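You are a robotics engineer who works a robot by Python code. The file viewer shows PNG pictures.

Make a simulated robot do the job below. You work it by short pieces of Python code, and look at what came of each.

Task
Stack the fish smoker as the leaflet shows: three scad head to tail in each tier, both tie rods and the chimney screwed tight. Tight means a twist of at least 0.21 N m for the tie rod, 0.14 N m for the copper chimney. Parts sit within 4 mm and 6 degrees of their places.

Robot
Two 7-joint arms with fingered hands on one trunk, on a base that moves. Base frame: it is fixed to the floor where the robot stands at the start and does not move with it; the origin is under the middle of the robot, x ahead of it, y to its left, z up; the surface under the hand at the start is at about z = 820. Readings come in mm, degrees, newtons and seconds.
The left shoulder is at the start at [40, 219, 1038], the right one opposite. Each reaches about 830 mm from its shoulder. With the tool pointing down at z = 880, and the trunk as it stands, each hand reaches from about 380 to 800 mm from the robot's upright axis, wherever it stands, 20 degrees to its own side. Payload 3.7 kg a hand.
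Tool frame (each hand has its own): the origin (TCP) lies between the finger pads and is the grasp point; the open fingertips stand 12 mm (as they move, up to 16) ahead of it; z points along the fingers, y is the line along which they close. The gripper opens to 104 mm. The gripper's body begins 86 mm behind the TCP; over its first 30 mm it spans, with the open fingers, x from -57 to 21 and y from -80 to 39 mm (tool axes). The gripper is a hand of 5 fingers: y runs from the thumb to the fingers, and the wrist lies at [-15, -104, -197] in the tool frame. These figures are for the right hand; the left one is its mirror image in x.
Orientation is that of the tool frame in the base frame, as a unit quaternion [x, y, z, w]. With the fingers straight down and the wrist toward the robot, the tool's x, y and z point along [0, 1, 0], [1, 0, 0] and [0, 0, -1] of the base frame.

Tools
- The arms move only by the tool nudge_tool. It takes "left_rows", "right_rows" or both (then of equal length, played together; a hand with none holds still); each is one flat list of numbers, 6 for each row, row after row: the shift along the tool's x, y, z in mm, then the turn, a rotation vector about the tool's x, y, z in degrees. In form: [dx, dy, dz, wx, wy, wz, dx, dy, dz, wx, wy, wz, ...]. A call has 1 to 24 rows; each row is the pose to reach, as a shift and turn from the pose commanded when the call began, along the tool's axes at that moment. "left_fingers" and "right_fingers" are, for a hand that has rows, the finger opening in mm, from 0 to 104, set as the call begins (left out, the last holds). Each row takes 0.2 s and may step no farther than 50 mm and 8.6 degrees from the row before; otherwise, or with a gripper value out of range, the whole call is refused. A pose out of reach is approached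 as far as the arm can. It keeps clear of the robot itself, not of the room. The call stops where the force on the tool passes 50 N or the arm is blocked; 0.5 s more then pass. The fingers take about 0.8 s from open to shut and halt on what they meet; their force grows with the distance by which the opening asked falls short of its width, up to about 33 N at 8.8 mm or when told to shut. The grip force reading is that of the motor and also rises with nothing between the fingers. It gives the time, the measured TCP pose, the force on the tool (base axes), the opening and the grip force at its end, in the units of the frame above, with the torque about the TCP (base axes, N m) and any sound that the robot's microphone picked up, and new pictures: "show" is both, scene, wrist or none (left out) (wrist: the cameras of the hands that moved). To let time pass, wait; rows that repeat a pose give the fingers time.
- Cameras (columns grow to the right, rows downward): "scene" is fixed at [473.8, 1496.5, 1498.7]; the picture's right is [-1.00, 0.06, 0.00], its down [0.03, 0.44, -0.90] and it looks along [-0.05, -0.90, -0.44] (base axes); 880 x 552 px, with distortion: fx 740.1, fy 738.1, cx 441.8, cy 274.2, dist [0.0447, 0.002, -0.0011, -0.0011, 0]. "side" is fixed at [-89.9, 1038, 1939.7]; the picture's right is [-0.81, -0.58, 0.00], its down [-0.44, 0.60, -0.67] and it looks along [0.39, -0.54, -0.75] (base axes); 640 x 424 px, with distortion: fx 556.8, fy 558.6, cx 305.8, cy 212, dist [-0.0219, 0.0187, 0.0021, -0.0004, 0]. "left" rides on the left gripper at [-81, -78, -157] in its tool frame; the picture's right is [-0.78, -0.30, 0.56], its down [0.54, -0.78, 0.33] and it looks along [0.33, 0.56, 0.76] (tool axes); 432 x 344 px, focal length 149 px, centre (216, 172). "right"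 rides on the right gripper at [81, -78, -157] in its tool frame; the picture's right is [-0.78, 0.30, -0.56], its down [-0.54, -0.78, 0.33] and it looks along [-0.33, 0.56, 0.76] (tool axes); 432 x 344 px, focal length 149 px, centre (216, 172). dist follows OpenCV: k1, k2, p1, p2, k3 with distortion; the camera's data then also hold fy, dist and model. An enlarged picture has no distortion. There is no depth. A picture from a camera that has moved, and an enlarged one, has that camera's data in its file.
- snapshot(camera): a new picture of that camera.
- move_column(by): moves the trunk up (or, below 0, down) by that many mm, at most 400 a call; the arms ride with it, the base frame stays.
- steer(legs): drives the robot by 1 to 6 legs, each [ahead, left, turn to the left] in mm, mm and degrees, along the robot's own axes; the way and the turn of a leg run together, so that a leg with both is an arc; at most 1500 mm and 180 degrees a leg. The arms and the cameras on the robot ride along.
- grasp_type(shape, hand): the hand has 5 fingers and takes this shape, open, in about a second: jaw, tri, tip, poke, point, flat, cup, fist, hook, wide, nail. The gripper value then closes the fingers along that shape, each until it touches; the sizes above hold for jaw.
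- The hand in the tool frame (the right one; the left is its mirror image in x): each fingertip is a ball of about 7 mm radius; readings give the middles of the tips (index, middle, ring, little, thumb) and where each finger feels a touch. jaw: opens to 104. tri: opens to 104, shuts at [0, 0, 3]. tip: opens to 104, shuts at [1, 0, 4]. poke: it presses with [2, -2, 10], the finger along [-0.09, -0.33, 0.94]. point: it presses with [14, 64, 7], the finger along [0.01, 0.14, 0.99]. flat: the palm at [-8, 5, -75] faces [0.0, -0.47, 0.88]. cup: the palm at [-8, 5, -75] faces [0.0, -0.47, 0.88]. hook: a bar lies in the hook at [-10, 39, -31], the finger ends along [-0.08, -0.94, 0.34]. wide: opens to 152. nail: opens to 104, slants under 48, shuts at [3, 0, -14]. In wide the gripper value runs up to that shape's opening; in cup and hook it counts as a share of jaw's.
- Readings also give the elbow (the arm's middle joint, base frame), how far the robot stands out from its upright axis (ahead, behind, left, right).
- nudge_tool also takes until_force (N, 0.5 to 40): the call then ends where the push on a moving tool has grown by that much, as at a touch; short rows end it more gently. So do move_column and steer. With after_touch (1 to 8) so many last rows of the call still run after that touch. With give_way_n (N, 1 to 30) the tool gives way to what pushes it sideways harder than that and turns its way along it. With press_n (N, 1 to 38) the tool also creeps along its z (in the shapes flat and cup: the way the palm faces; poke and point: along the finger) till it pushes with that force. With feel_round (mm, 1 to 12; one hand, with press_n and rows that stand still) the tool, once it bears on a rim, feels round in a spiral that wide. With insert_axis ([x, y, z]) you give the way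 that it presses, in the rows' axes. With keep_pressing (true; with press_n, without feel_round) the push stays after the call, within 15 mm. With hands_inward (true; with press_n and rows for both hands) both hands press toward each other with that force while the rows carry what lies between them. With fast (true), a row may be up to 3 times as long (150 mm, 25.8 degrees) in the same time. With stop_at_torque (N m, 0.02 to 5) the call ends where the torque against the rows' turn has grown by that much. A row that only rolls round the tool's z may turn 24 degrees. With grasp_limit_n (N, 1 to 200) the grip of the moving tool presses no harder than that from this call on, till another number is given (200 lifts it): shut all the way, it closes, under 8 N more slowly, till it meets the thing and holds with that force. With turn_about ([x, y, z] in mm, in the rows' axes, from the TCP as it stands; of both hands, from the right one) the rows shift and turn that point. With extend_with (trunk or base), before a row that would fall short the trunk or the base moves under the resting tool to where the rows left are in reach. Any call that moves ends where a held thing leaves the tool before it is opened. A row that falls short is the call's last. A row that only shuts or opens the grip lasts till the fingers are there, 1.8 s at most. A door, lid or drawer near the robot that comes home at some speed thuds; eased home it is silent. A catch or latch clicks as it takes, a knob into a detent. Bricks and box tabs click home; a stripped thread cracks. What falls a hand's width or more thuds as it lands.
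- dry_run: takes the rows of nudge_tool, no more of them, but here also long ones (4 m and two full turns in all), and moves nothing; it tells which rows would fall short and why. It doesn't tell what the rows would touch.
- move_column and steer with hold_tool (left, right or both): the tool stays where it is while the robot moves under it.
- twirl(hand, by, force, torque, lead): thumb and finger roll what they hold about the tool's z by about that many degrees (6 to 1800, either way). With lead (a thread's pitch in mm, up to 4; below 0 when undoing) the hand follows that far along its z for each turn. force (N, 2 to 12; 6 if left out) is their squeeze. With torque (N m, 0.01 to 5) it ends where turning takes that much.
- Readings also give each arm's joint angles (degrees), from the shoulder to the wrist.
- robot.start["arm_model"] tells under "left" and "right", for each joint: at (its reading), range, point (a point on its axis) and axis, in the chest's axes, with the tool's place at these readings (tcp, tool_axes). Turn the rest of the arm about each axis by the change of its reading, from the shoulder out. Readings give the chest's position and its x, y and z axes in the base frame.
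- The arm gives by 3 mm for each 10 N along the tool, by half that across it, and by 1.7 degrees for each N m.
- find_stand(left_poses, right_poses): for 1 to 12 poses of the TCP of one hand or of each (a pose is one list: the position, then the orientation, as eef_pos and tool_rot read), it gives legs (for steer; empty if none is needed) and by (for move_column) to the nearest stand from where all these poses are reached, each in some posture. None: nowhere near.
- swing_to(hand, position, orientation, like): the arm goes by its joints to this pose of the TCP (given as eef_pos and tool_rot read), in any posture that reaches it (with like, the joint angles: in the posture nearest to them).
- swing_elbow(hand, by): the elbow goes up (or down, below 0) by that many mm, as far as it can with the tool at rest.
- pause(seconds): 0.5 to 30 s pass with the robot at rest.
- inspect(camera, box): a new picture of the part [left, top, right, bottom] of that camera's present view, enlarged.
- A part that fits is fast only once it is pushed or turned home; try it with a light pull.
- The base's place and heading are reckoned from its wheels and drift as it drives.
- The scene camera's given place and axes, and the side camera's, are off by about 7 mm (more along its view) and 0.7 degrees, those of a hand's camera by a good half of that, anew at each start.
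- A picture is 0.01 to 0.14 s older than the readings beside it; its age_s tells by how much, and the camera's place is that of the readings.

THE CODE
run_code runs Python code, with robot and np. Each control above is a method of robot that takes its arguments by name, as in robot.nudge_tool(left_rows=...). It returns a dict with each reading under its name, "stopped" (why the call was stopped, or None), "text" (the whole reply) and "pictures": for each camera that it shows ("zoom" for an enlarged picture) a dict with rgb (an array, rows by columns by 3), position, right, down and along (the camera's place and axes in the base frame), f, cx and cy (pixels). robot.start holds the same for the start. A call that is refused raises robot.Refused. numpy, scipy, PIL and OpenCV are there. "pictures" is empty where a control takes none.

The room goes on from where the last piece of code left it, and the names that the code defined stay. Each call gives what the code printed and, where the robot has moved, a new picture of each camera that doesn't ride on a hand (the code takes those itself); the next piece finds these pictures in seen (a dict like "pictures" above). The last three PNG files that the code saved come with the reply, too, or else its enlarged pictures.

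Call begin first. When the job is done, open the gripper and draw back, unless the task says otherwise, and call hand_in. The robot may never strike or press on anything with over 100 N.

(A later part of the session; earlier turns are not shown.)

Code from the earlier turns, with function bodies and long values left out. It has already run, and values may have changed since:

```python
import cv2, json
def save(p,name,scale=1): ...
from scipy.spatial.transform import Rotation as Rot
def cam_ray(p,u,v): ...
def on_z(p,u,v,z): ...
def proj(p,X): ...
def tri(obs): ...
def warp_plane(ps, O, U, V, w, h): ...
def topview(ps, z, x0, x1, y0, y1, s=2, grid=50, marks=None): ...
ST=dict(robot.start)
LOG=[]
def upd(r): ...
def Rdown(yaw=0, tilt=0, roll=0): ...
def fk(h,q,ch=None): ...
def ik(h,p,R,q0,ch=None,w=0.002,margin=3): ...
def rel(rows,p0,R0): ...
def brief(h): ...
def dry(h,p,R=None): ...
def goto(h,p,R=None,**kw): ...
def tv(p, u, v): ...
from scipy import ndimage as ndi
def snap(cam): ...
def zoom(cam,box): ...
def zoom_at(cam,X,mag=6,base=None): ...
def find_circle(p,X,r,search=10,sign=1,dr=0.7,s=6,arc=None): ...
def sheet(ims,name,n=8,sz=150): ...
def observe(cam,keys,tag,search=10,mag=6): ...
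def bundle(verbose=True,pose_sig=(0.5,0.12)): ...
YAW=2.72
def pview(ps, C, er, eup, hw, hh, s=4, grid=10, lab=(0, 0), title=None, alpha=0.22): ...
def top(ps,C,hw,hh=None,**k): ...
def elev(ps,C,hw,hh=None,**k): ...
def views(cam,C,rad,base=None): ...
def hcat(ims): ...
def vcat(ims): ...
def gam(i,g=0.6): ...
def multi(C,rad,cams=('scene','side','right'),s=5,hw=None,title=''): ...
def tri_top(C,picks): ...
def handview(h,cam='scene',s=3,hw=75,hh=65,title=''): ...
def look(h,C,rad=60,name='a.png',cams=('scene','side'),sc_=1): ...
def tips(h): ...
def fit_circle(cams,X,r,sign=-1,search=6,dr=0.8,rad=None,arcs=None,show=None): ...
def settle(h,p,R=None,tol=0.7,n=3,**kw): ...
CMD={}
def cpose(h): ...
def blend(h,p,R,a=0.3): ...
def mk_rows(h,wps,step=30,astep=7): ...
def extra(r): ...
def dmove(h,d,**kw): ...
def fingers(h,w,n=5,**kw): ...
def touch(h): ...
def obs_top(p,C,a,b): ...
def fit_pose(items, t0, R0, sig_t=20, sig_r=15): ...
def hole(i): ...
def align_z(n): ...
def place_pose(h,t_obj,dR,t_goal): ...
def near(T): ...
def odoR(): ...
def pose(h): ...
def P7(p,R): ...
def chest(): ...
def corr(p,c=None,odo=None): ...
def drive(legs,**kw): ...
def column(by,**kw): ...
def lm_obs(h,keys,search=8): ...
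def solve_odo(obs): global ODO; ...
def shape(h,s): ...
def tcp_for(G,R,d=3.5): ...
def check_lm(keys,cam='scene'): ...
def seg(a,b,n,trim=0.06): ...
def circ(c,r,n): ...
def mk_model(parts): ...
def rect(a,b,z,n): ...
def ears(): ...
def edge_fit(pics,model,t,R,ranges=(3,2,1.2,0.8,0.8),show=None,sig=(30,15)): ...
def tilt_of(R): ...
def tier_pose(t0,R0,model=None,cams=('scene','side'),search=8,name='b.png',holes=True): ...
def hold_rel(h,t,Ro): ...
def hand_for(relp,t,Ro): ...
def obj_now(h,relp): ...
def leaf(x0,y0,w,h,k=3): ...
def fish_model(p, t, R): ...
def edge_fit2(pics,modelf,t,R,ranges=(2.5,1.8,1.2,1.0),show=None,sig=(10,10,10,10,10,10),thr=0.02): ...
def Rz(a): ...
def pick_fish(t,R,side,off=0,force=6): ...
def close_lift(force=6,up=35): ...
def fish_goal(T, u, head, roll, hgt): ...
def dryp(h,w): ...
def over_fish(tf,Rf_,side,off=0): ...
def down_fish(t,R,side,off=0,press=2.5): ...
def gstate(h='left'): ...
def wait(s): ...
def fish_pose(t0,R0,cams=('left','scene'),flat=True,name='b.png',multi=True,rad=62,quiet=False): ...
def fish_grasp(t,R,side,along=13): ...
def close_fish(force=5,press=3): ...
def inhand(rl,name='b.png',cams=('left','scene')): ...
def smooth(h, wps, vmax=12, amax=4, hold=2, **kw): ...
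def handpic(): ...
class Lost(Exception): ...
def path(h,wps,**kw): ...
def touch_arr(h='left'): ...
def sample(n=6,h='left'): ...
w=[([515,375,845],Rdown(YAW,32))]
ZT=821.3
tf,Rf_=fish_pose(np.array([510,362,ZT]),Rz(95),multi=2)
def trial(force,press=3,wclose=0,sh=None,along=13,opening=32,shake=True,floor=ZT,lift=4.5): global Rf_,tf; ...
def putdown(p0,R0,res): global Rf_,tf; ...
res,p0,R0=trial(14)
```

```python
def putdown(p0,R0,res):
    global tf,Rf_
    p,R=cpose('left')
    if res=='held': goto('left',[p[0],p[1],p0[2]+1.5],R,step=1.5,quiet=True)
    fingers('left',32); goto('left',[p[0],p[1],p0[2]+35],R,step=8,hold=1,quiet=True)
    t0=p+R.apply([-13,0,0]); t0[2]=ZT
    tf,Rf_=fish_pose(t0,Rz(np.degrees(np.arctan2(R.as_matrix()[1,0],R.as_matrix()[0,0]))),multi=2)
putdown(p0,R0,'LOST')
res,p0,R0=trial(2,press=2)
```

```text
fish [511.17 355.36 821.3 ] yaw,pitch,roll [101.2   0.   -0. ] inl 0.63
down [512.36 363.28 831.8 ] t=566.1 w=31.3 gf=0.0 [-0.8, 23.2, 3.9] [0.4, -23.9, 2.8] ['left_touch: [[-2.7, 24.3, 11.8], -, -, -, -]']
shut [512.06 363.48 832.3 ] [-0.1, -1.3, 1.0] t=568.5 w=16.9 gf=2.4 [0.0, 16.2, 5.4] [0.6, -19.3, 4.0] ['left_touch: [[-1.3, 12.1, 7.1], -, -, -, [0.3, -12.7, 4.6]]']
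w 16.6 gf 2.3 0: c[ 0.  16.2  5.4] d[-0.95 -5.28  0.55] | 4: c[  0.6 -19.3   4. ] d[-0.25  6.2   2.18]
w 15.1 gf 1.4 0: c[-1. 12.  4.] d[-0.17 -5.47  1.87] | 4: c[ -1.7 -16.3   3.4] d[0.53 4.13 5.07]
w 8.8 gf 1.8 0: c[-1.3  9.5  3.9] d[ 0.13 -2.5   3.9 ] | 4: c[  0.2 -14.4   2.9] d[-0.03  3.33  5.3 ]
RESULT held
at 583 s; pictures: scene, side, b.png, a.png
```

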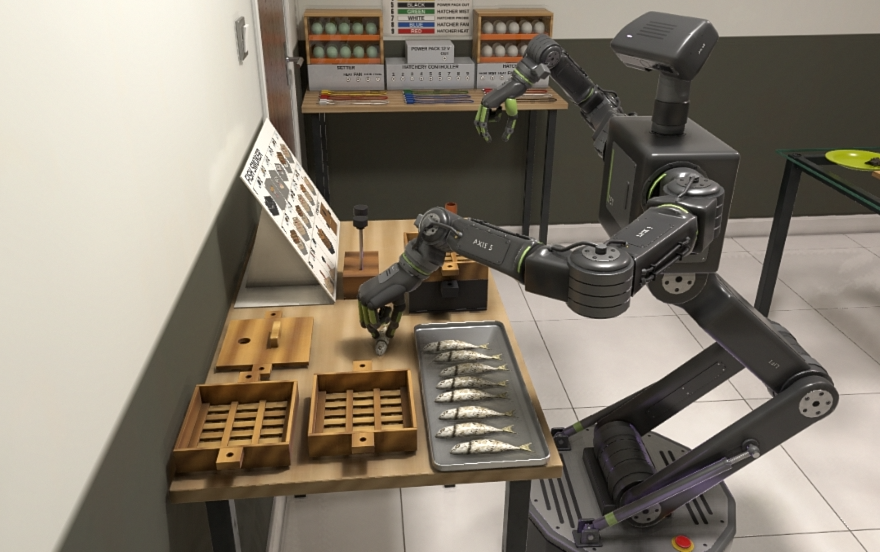

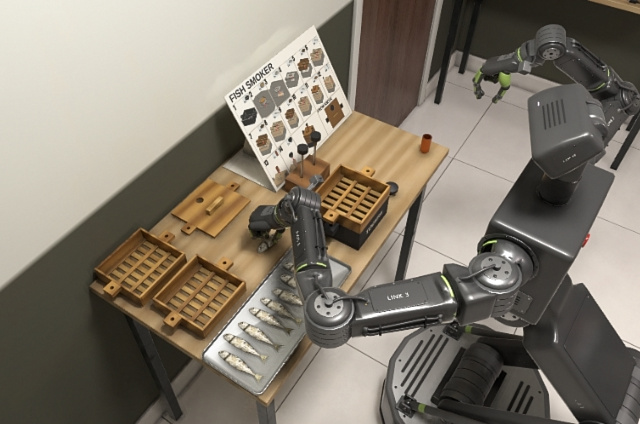

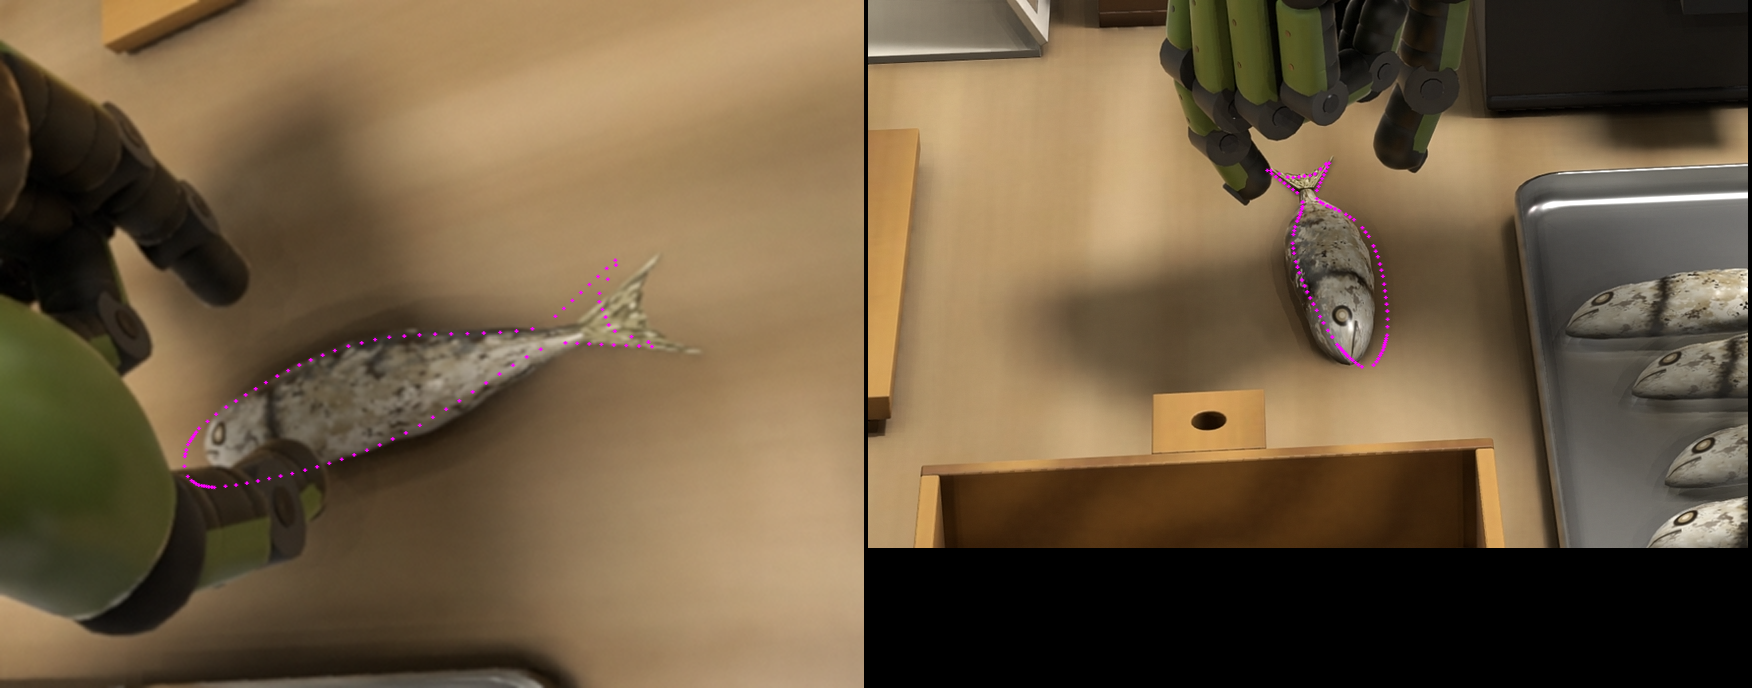

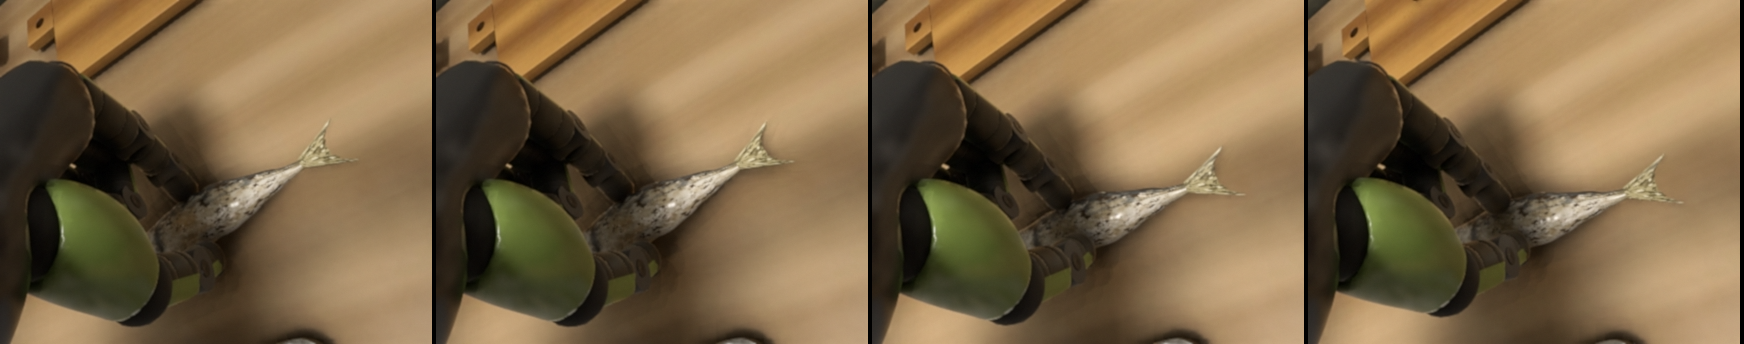

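```python
def fish_coarse(pics,t0,R0,rng=(12,10,16)):
    t0=np.array(t0,float); D=[]
    for p in pics:
        g=np.log(np.asarray(p['rgb']).astype(float)+15); k=p['f']/((t0-p['position'])@p['along'])
        g=ndi.gaussian_filter(g,(0.7*k,0.7*k,0)); a=g.mean(2); b=1.5*(g[...,0]-g[...,2])
        P,T=fish_model(p,t0,R0); D.append((p,np.gradient(a),np.gradient(b),P,T,k))
    dx,dy=np.meshgrid(np.arange(-rng[0],rng[0]+.1,1.5),np.arange(-rng[1],rng[1]+.1,1.0)); off=R0.apply(np.c_[dx.ravel(),dy.ravel(),0*dx.ravel()]); out=[]
    for da in np.arange(-rng[2],rng[2]+.1,1.5):
        R=Rz(da)*R0; S=0
        for p,(ay,ax),(by,bx),P,T,k in D:
            X=t0+R.apply(P); tv_=proj(p,X+R.apply(T))-proj(p,X); tv_/=np.linalg.norm(tv_,axis=1)[:,None]+1e-9
            uv=proj(p,X[None]+off[:,None]); iu=np.clip(np.round(uv[...,0]).astype(int),0,ax.shape[1]-1); iv=np.clip(np.round(uv[...,1]).astype(int),0,ax.shape[0]-1)
            e=(np.abs(-ax[iv,iu]*tv_[:,1]+ay[iv,iu]*tv_[:,0])+np.abs(-bx[iv,iu]*tv_[:,1]+by[iv,iu]*tv_[:,0]))*k
            S=S+np.tanh(e/0.25).mean(1)
        i=S.argmax(); out.append((S[i],t0+off[i],R))
    out.sort(key=lambda o:-o[0]); return out[:3]
def fish_pose(t0,R0,cams=('left','scene'),flat=True,name='b.png',multi=True,rad=62,quiet=False):
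    pics=[views(c,t0,rad)[1] for c in cams]; best=None
    sig=(10,10,0.01,0.01,0.01,10) if flat else (10,10,3,3,5,10)
    st=fish_coarse(pics,t0,R0,(15,12,18) if multi==2 else (6,5,6) if multi else (3,3,3))
    for s_,t1,R1 in st[:2]:
        t,R,inl=edge_fit2(pics,fish_model,t1,R1,sig=sig,ranges=(1.6,1.2,1.0))
        if best is None or inl>best[2]: best=(t,R,inl)
    ims=[]; t,R,inl=edge_fit2(pics,fish_model,best[0],best[1],ranges=(1,),show=ims,sig=sig)
    if name: save(hcat(ims),name)
    if not quiet: print('fish',t,'yaw,pitch,roll',R.as_euler('ZYX',degrees=True),'inl %.2f'%inl)
    return t,R
putdown(p0,R0,'LOST')
res,p0,R0=trial(5,press=2,sh='tri')
```

```text
fish [510.78 350.64 821.3 ] yaw,pitch,roll [85.77 -0.    0.  ] inl 0.72
down [509.66 364.38 832.9 ] t=595.7 w=32.7 gf=0.1 [-8.4, 22.8, 4.0] [0.4, -24.2, 3.3] ['left_touch: [-, -, -, -, [-4.0, -27.7, 11.9]]']
shut [509.56 364.28 833.3 ] [1.3, -0.7, 1.4] t=597.9 w=17.8 gf=4.9 [-9.1, 15.5, 3.7] [1.2, -18.5, 2.9] ['left_touch: [[-9.0, 12.0, 5.8], [7.7, 10.8, 5.2], -, -, [-0.4, -12.6, 4.1]]']
w 19.3 gf 4.7 0: c[-9.1 15.5  3.7] d[ 0.05 -4.93  1.67] | 1: c[ 9.5 16.2  4.5] d[-1.2  -5.05  0.5 ] | 4: c[ -1.4 -17.5   2.9] d[0.22 4.6  2.45]
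w 19.3 gf 5.5 0: c[-9.1 15.5  3.7] d[ 0.93 -4.47  1.37] | 1: c[ 9.5 16.2  4.5] d[-1.67 -5.27  0.2 ] | 4: c[ -0.93 -17.77   2.77] d[0.5  4.97 2.23]
w 19.8 gf 4.9 0: c[-9.1 15.5  3.7] d[ 1.17 -4.67  2.13] | 1: c[ 8.17 15.67  3.43] d[-0.03 -4.03  1.23] | 4: c[ -0.5 -18.4   3. ] d[0.03 5.   1.97]
RESULT held
at 612 s; pictures: scene, side, b.png, a.png
```

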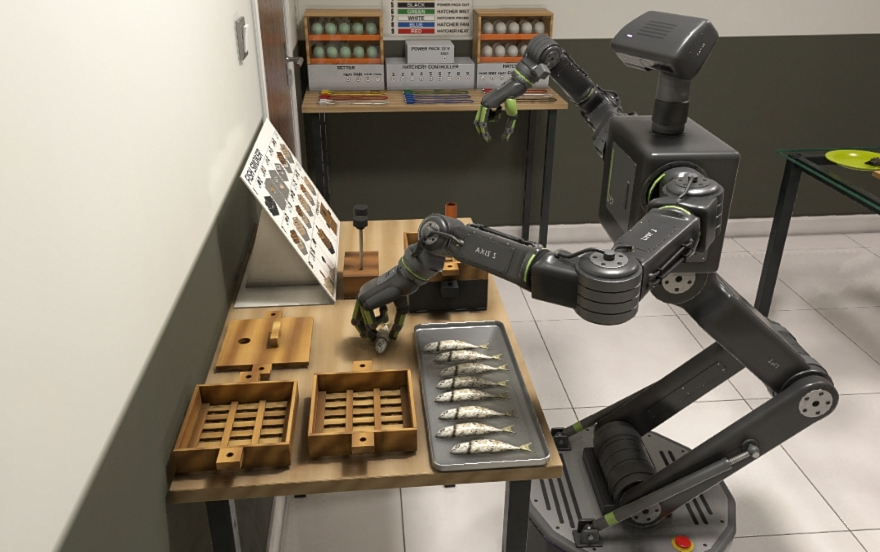

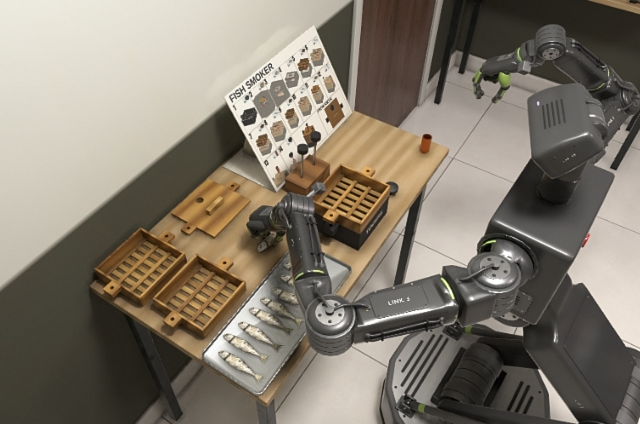

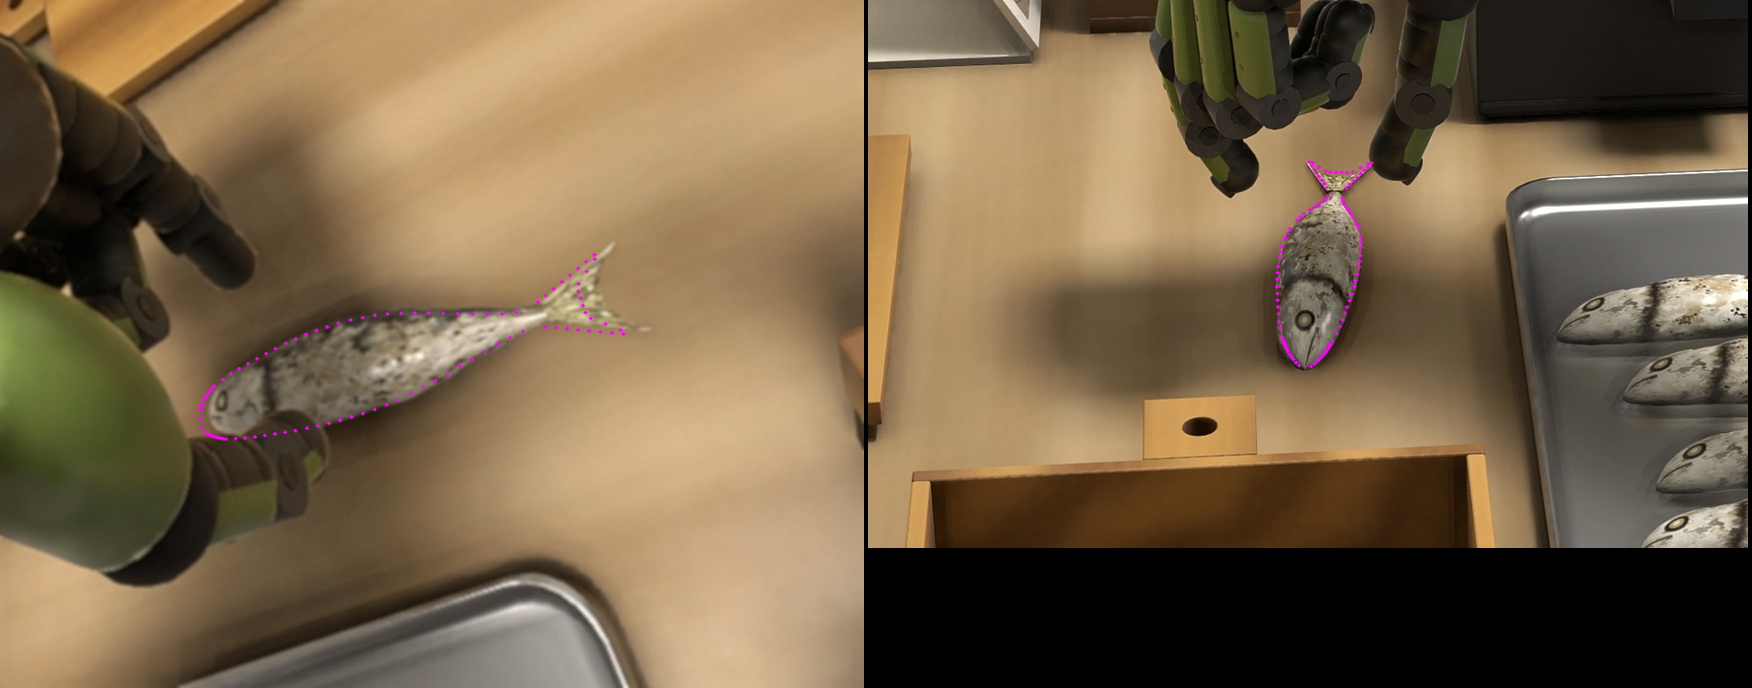

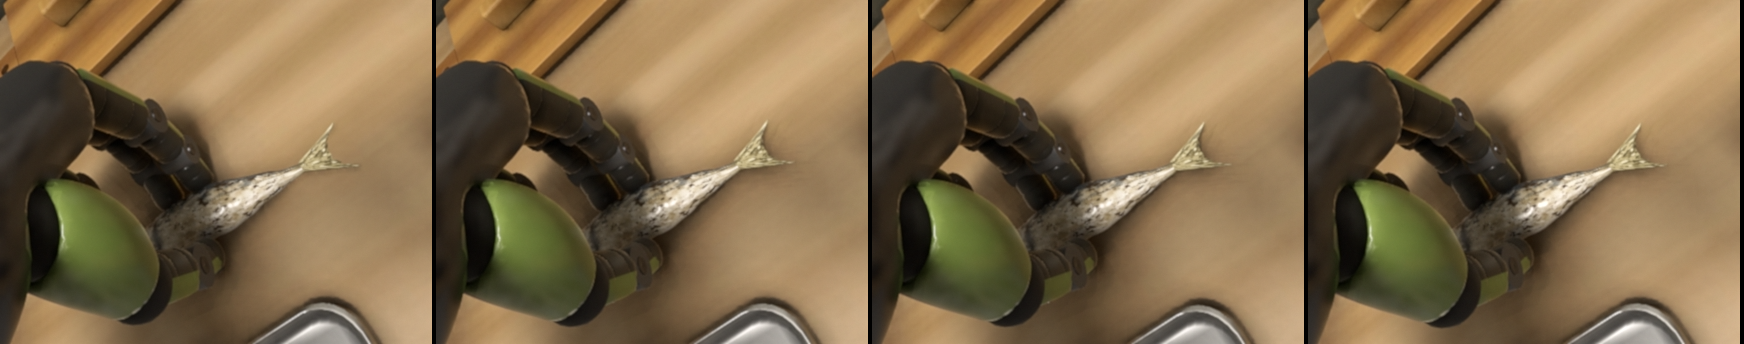

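```python
p1,R1h=cpose('left'); hp=[handpic()]
try:
    for k in range(4):
        up=np.array([0,0,12.])
        w=[(p1+up+[20,10,0],Rz(-20)*R1h),(p1+up+[20,10,0],Rz(-50)*R1h),(p1+up+[0,-15,25],R1h),(p1+up+[10,0,3],R1h*Rot.from_rotvec([24,0,0],degrees=True)),(p1+up+[10,0,3],R1h*Rot.from_rotvec([-20,0,0],degrees=True)),(p1+[0,0,2],R1h)]
        path('left',w,step=20,astep=6,hold=1,quiet=True); sample(3); hp.append(handpic())
except Lost as e: print('LOST',e)
save(vcat([hcat(hp[:3]),hcat(hp[3:])]) if len(hp)>3 else hcat(hp),'a.png')
save(handview('left',s=7,hw=65,hh=60),'c.png')
```

```text
> stopped in row 5 (left hand): the held thing left the tool; the commanded pose is now the measured one
STOPPED: stopped in row 5 (left hand): the held thing left the tool; the commanded pose is now the measured one
LOST stopped in row 5 (left hand): the held thing left the tool; the commanded pose is now the measured one
at 618 s; pictures: scene, side, a.png, c.png
```

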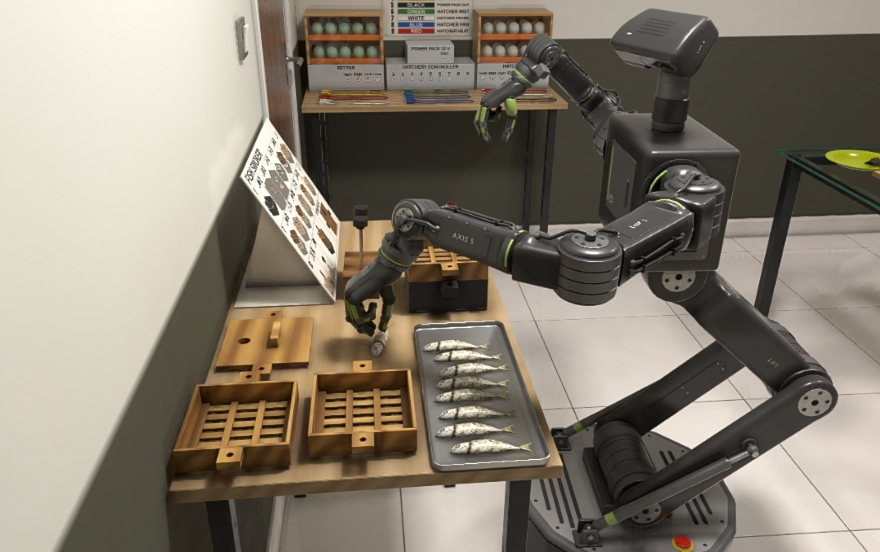

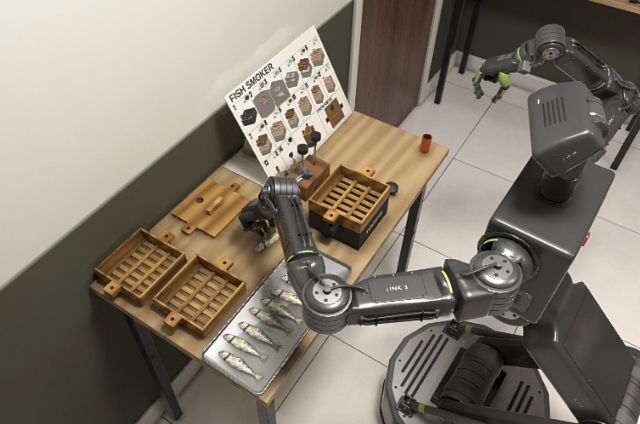

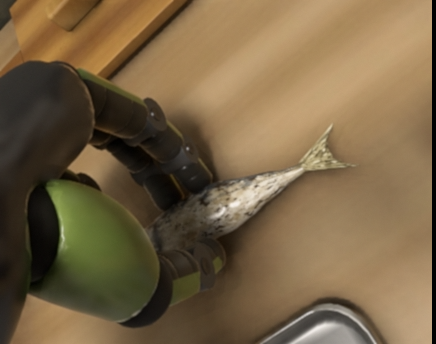

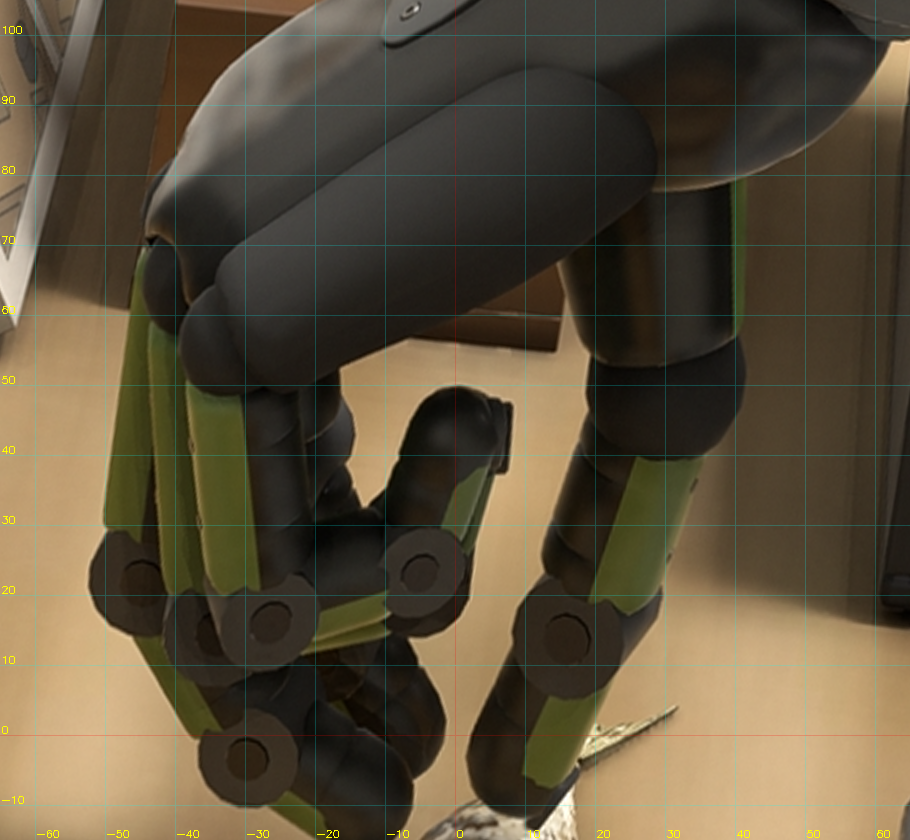

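```python
fingers('left',32)
smooth('left',[([512,372,868],Rdown(-10))],vmax=10,quiet=True)
tf,Rf_=fish_pose(np.array([516,352,ZT]),Rz(80),multi=2)
def trackpic():
    p,R=pose('left'); z=zoom('left',[205,150,277,207])
    # rectify on the plane through the fish's back, in tool axes
    M=R.as_matrix(); im=warp_plane(z,p+R.apply([-8,9,-1]),-M[:,0]/6,-M[:,1]/6,6*34,6*18)
    g=np.log(im.astype(np.float32).mean(2)+15); return ndi.gaussian_filter(g,1.0)-ndi.gaussian_filter(g,6),im
def track(ref):
    g,im=trackpic(); T=ref[0][24:-24,30:-30]; c=cv2.matchTemplate(g,T,cv2.TM_CCOEFF_NORMED); c2=ndi.zoom(c,4,order=3,grid_mode=True,mode='nearest')
    i,j=np.unravel_index(c2.argmax(),c2.shape); dx=-((j+.5)/4-.5-30)/6; dy=-((i+.5)/4-.5-24)/6
    return f'dx {dx:+.2f} dy {dy:+.2f} (c {c2.max():.2f}) w={ST["left_gripper_width"]} gf={ST["left_finger_force"]} t={ST["time_s"]}'
res,p0,R0=trial(5,press=2,shake=False)
ref=trackpic(); save(ref[1],'c.png',3)
p1,R1h=cpose('left'); p1=p1+[0,0,6]
def stress(tests):
    try:
        for nm,w,kw in tests:
            if w is None: wait(kw)
            else: (smooth if 'vmax' in kw else path)('left',w,quiet=True,**kw)
            print(nm,track(ref))
        return 'held'
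    except Lost as e:
        print('LOST in',nm); return 'LOST'
def mk_tests(p1,R1h):
    tl=lambda a:R1h*Rot.from_rotvec([a,0,0],degrees=True)
    return [('rest',None,5),('up',[(p1,R1h)],dict(vmax=3)),('x slow',[(p1+[40,0,0],R1h),(p1,R1h)],dict(vmax=5)),('y slow',[(p1+[0,40,0],R1h),(p1,R1h)],dict(vmax=5)),
    ('x fast',[(p1+[60,0,0],R1h),(p1,R1h)],dict(step=20,hold=1)),('yaw',[(p1+[20,0,0],Rz(-40)*R1h),(p1,R1h)],dict(vmax=10,amax=4)),
    ('tilt+',[(p1+[0,0,10],tl(22))],dict(vmax=10,amax=3)),('rest',None,5),('back',[(p1,R1h)],dict(vmax=10,amax=3)),('tilt-',[(p1+[0,0,10],tl(-22))],dict(vmax=10,amax=3)),('back',[(p1,R1h)],dict(vmax=10,amax=3))]
res=stress(mk_tests(p1,R1h))
```

```text
fish [511.38 352.44 821.3 ] yaw,pitch,roll [79.12  0.   -0.  ] inl 0.76
down [516.16 363.98 832.6 ] t=628.0 w=31.4 gf=0.1 [-9.1, 22.6, 3.6] [0.1, -23.3, 2.4] []
shut [515.86 364.08 832.3 ] [0.4, 1.6, 2.3] t=630.8 w=19.4 gf=5.4 [-8.9, 16.3, 3.5] [0.4, -18.0, 3.5] ['left_touch: [[-8.4, 10.7, 5.4], [8.3, 10.6, 5.4], -, -, [0.5, -13.3, 5.4]]']
w 16.6 gf 5.3 0: c[-8.05 14.25  4.4 ] d[ 0.2  -5.25  1.32] | 1: c[ 8.4 13.5  4.5] d[ 0.9  -4.85  2.2 ] | 4: c[ -0.65 -15.2    2.35] d[1.15 4.07 4.85]
RESULT held
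rest dx -3.40 dy -2.35 (c 0.41) w=8.5 gf=4.9 t=639.0
up dx +0.31 dy +0.56 (c 0.12) w=6.9 gf=5.1 t=640.7
x slow dx -3.19 dy -4.06 (c 0.24) w=6.1 gf=5.1 t=645.4
  > stopped in row 11 (left hand): the held thing left the tool; the commanded pose is now the measured one
STOPPED: stopped in row 11 (left hand): the held thing left the tool; the commanded pose is now the measured one
LOST in y slow
at 648 s; pictures: scene, side, b.png, a.png, c.png
```

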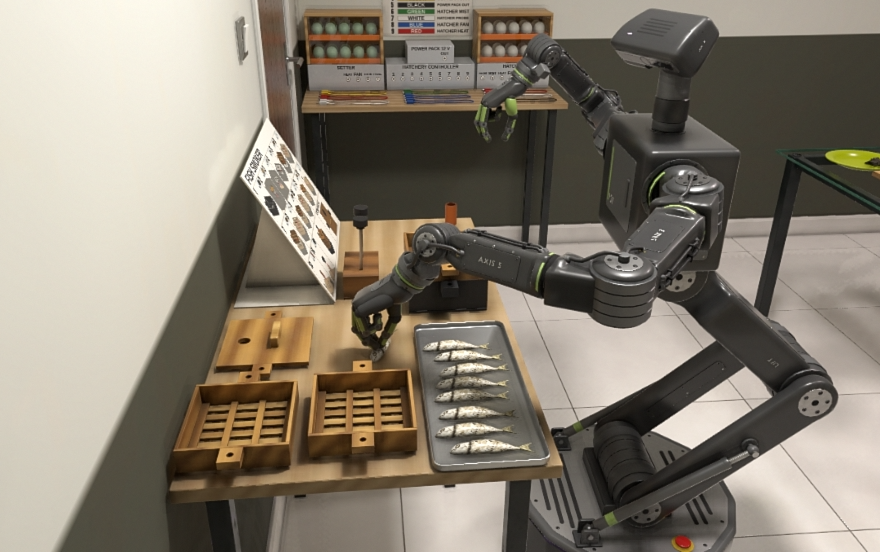

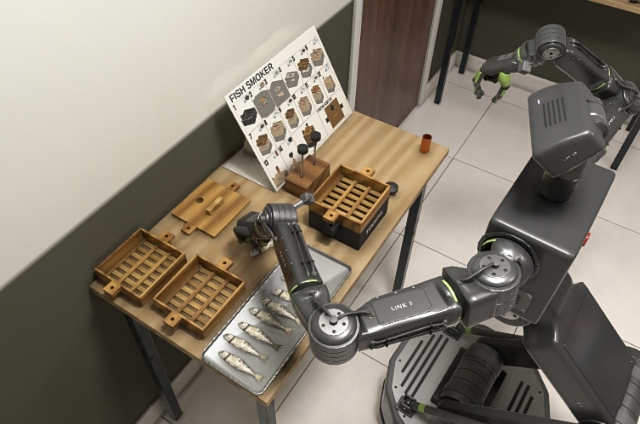

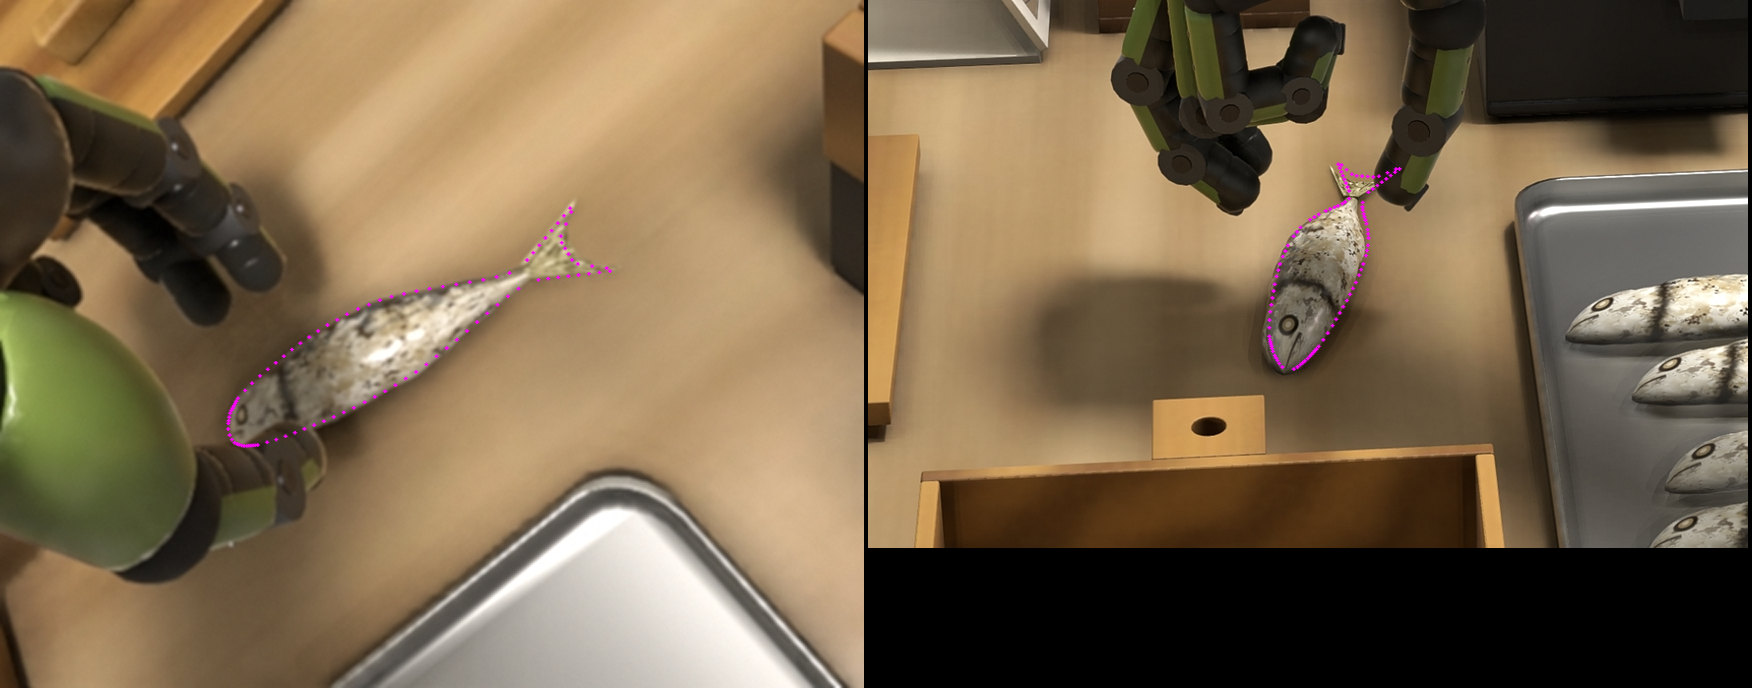

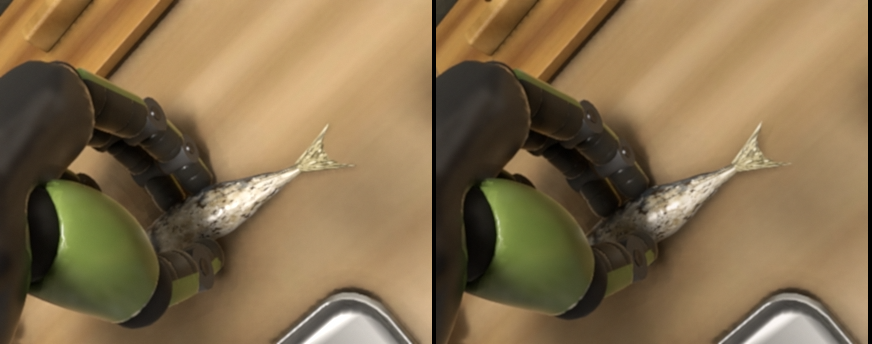

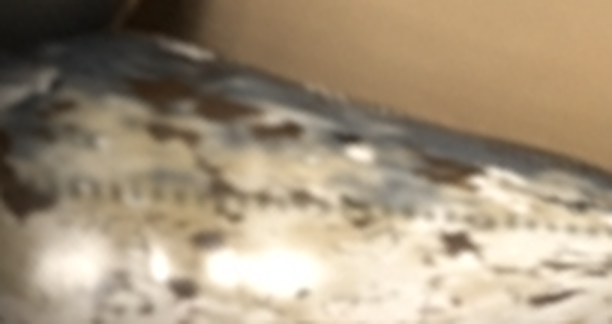

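```python
def refind(guess=None):
    global tf,Rf_
    p,R=cpose('left'); fingers('left',32); goto('left',[p[0],p[1],870],R,step=8,hold=1,quiet=True)
    t0=p+R.apply([-13,0,0]) if guess is None else np.array(guess,float); t0[2]=ZT
    tf,Rf_=fish_pose(t0,Rz(np.degrees(np.arctan2(R.as_matrix()[1,0],R.as_matrix()[0,0]))),multi=2)
refind()
shape('left','nail'); fingers('left',34); print(ST['left_fingertips'])
pg,Rh=fish_grasp(tf,Rf_,-1); pg[2]=ZT
smooth('left',[(pg+[0,0,20],Rh)],vmax=10,quiet=True)
t,R=fish_pose(tf,Rf_,cams=('left',),name=None); pg,Rh=fish_grasp(t,R,-1); pg[2]=ZT; CMD.pop('left',None)
pg=pg+Rh.apply([2.5,0.3,0])
goto('left',pg+[0,0,8],Rh,step=4,quiet=True); goto('left',pg+[0,0,-9],Rh,step=1.5,until_force=2.5); print(gstate())
r=upd(robot.nudge_tool(left_rows=[0.]*6*8,left_fingers=0,grasp_limit_n=5,press_n=3)); LOG.append(r['text']); extra(r); CMD.pop('left',None)
print(brief('left'),gstate()); p0,R0=cpose('left')
dmove('left',[0,0,7],step=1.5,hold=1); sample(4)
save(handview('left',s=7,hw=70,hh=55),'c.png')
```

```text
fish [509.06 372.65 821.3 ] yaw,pitch,roll [74.33 -0.   -0.  ] inl 0.80
[[-2.5, 23.3, -13.8], [9.1, -4.4, -47.2], [24.3, -7.0, -55.5], [36.2, -7.7, -62.3], [-1.2, -25.2, -14.6]]
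fish [507.37 370.95 821.3 ] yaw,pitch,roll [73.57 -0.   -0.  ] inl 0.86
left p=[512.48 385.48 812.3 ] yaw=-16.3 z=[0.001, -0.002, -1.0] F=[0.8, -0.5, 2.1] T=[-0.02, -0.02, -0.02] w=35.1 gf=0.0 q=[78, 56, -82, 94, 68, -54, 26]
t=661.1 w=35.1 gf=0.0 [-2.5, 23.3, -13.8] [-1.2, -25.2, -14.6] ['left_touch: [[-6.4, 21.1, -6.1], -, -, -, -]']
left p=[512.58 385.08 812.  ] yaw=-16.3 z=[0.001, -0.002, -1.0] F=[-0.7, -0.4, 3.1] T=[-0.02, 0.0, -0.03] w=20.4 gf=5.1 q=[78, 56, -82, 93, 68, -54, 26] t=663.2 w=20.4 gf=5.1 [-3.0, 16.3, -13.6] [-1.9, -18.7, -16.3] ['left_touch: [[-4.0, 12.4, -12.0], -, -, -, [-1.9, -12.1, -16.5]]']
left p=[512.88 384.88 818.2 ] yaw=-16.3 z=[-0.002, -0.001, -1.0] F=[-0.3, -0.3, -0.4] T=[0.03, 0.03, -0.02] w=19.9 gf=4.6 q=[78, 56, -82, 94, 68, -55, 26]
w 19.6 gf 5.4 0: c[ -3.   16.3 -13.6] d[-0.45 -4.25  0.92] | 4: c[ -1.9  -18.15 -15.75] d[0.1  6.37 1.  ]
at 667 s; pictures: scene, side, b.png, c.png
```

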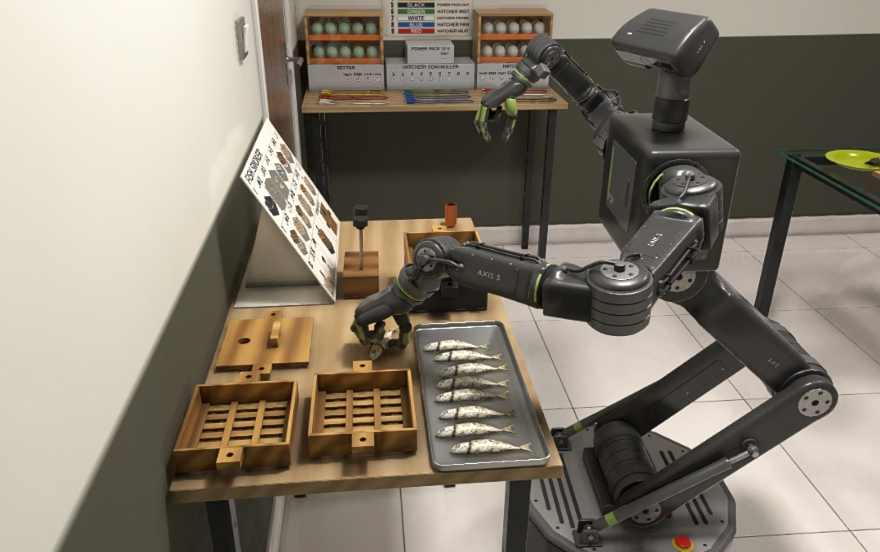

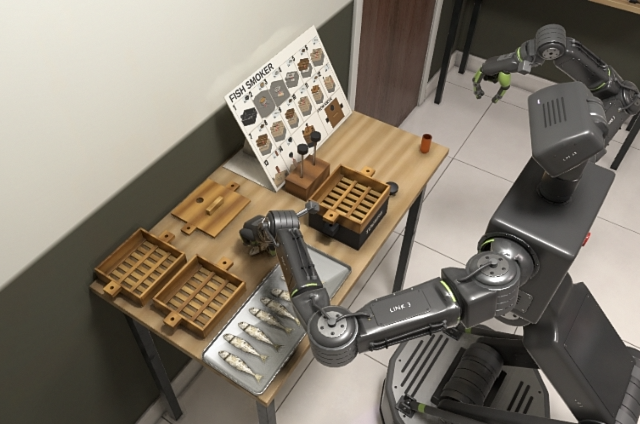

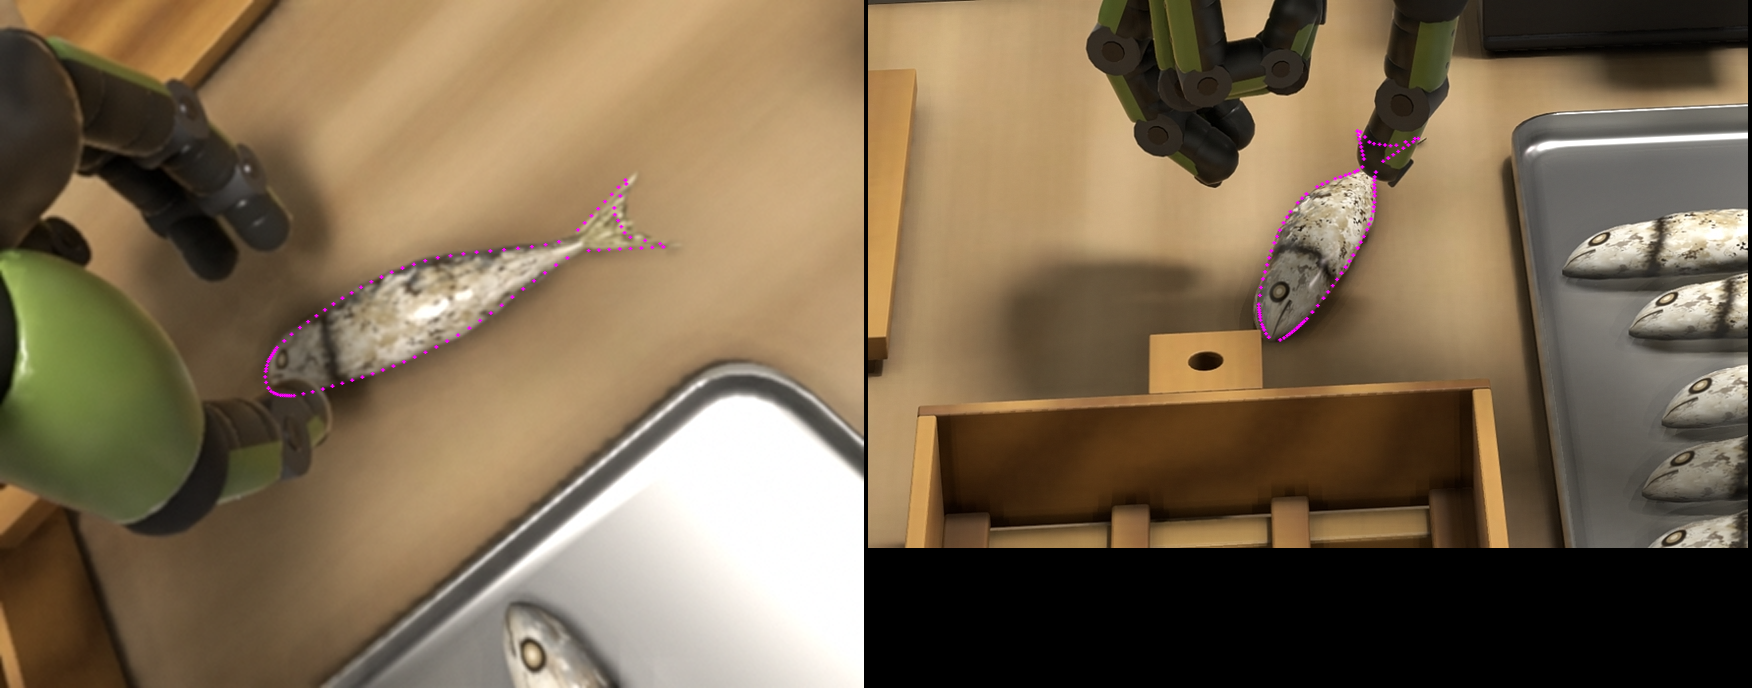

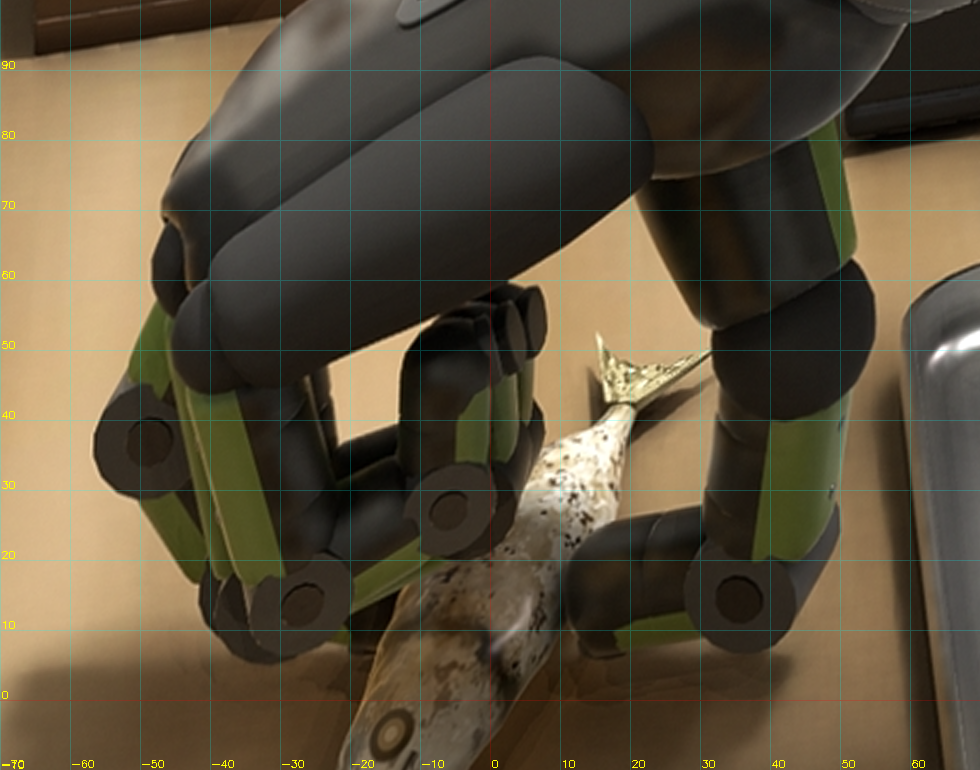

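```python
def trackpic(zoff=-1):
    p,R=pose('left'); b=snap('left'); z=zoom_at('left',p+R.apply([-25,0,zoff]),6,b)
    M=R.as_matrix(); im=warp_plane(z,p+R.apply([-8,9,zoff]),-M[:,0]/6,-M[:,1]/6,6*34,6*18)
    g=np.log(im.astype(np.float32).mean(2)+15); return ndi.gaussian_filter(g,1.0)-ndi.gaussian_filter(g,6),im,zoff
def track(ref):
    g,im,_=trackpic(ref[2]); T=ref[0][24:-24,30:-30]; c=cv2.matchTemplate(g,T,cv2.TM_CCOEFF_NORMED); c2=ndi.zoom(c,4,order=3,grid_mode=True,mode='nearest')
    i,j=np.unravel_index(c2.argmax(),c2.shape); dx=-((j+.5)/4-.5-30)/6; dy=-((i+.5)/4-.5-24)/6
    return f'dx {dx:+.2f} dy {dy:+.2f} (c {c2.max():.2f}) w={ST["left_gripper_width"]} gf={ST["left_finger_force"]} t={ST["time_s"]} {touch("left")}'
ref=trackpic(-19); save(ref[1],'c.png',3)
p1,R1h=cpose('left'); p1=p1+[5,-20,8]
tests=mk_tests(p1,R1h)[:6]
res=stress(tests+tests[2:]+[('x fast',[(p1+[40,0,10],R1h),(p1+[0,-30,0],R1h),(p1+[30,20,10],R1h),(p1,R1h)],dict(step=25,hold=1))]*2)
```

```text
rest dx -0.02 dy -0.02 (c 1.00) w=19.4 gf=5.0 t=671.5 ['left_touch: [[-3.4, 12.1, -11.9], -, -, -, [-2.0, -12.3, -14.9]]']
up dx +1.02 dy +1.52 (c 0.99) w=19.4 gf=5.4 t=674.4 ['left_touch: [[-3.0, 11.4, -12.2], -, -, -, [-2.3, -11.8, -15.3]]']
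x slow dx +0.31 dy +0.35 (c 0.91) w=19.4 gf=4.8 t=679.1 ['left_touch: [[-3.4, 11.2, -12.1], -, -, -, [-0.7, -13.1, -14.5]]']
y slow dx -0.06 dy +1.15 (c 0.98) w=19.5 gf=5.1 t=683.6 ['left_touch: [[-2.4, 12.2, -13.1], -, -, -, [-2.2, -12.7, -14.6]]']
x fast dx -0.56 dy +1.44 (c 0.98) w=19.5 gf=5.1 t=685.6 ['left_touch: [[-3.2, 11.8, -13.1], -, -, -, [-1.6, -12.7, -14.8]]']
yaw dx -2.77 dy -1.19 (c 0.85) w=19.6 gf=5.0 t=691.2 ['left_touch: [[-4.3, 12.0, -12.5], -, -, -, [-2.5, -12.6, -15.3]]']
x slow dx -0.10 dy -1.15 (c 0.85) w=19.6 gf=5.2 t=695.9 ['left_touch: [[-3.9, 12.2, -13.4], -, -, -, [-1.4, -12.8, -14.9]]']
y slow dx +0.35 dy -0.23 (c 0.97) w=19.3 gf=5.1 t=700.6 ['left_touch: [[-3.4, 12.6, -13.4], -, -, -, [-1.2, -12.4, -14.3]]']
x fast dx -0.48 dy +0.35 (c 0.96) w=19.3 gf=5.2 t=702.7 ['left_touch: [[-3.2, 11.9, -13.2], -, -, -, [-2.6, -12.2, -14.7]]']
yaw dx +0.31 dy -0.40 (c 0.53) w=19.5 gf=4.8 t=708.3 ['left_touch: [[-2.7, 11.3, -12.7], -, -, -, [-0.5, -13.4, -15.0]]']
x fast dx -0.27 dy +0.77 (c 0.77) w=18.9 gf=5.1 t=710.8 ['left_touch: [[-3.0, 10.8, -13.9], -, -, -, [-1.8, -13.4, -14.9]]']
x fast dx -0.94 dy -2.85 (c 0.73) w=18.9 gf=5.0 t=713.3 ['left_touch: [[-3.6, 10.9, -12.8], -, -, -, [-1.9, -13.1, -14.9]]']
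at 713 s; pictures: scene, side, c.png
```

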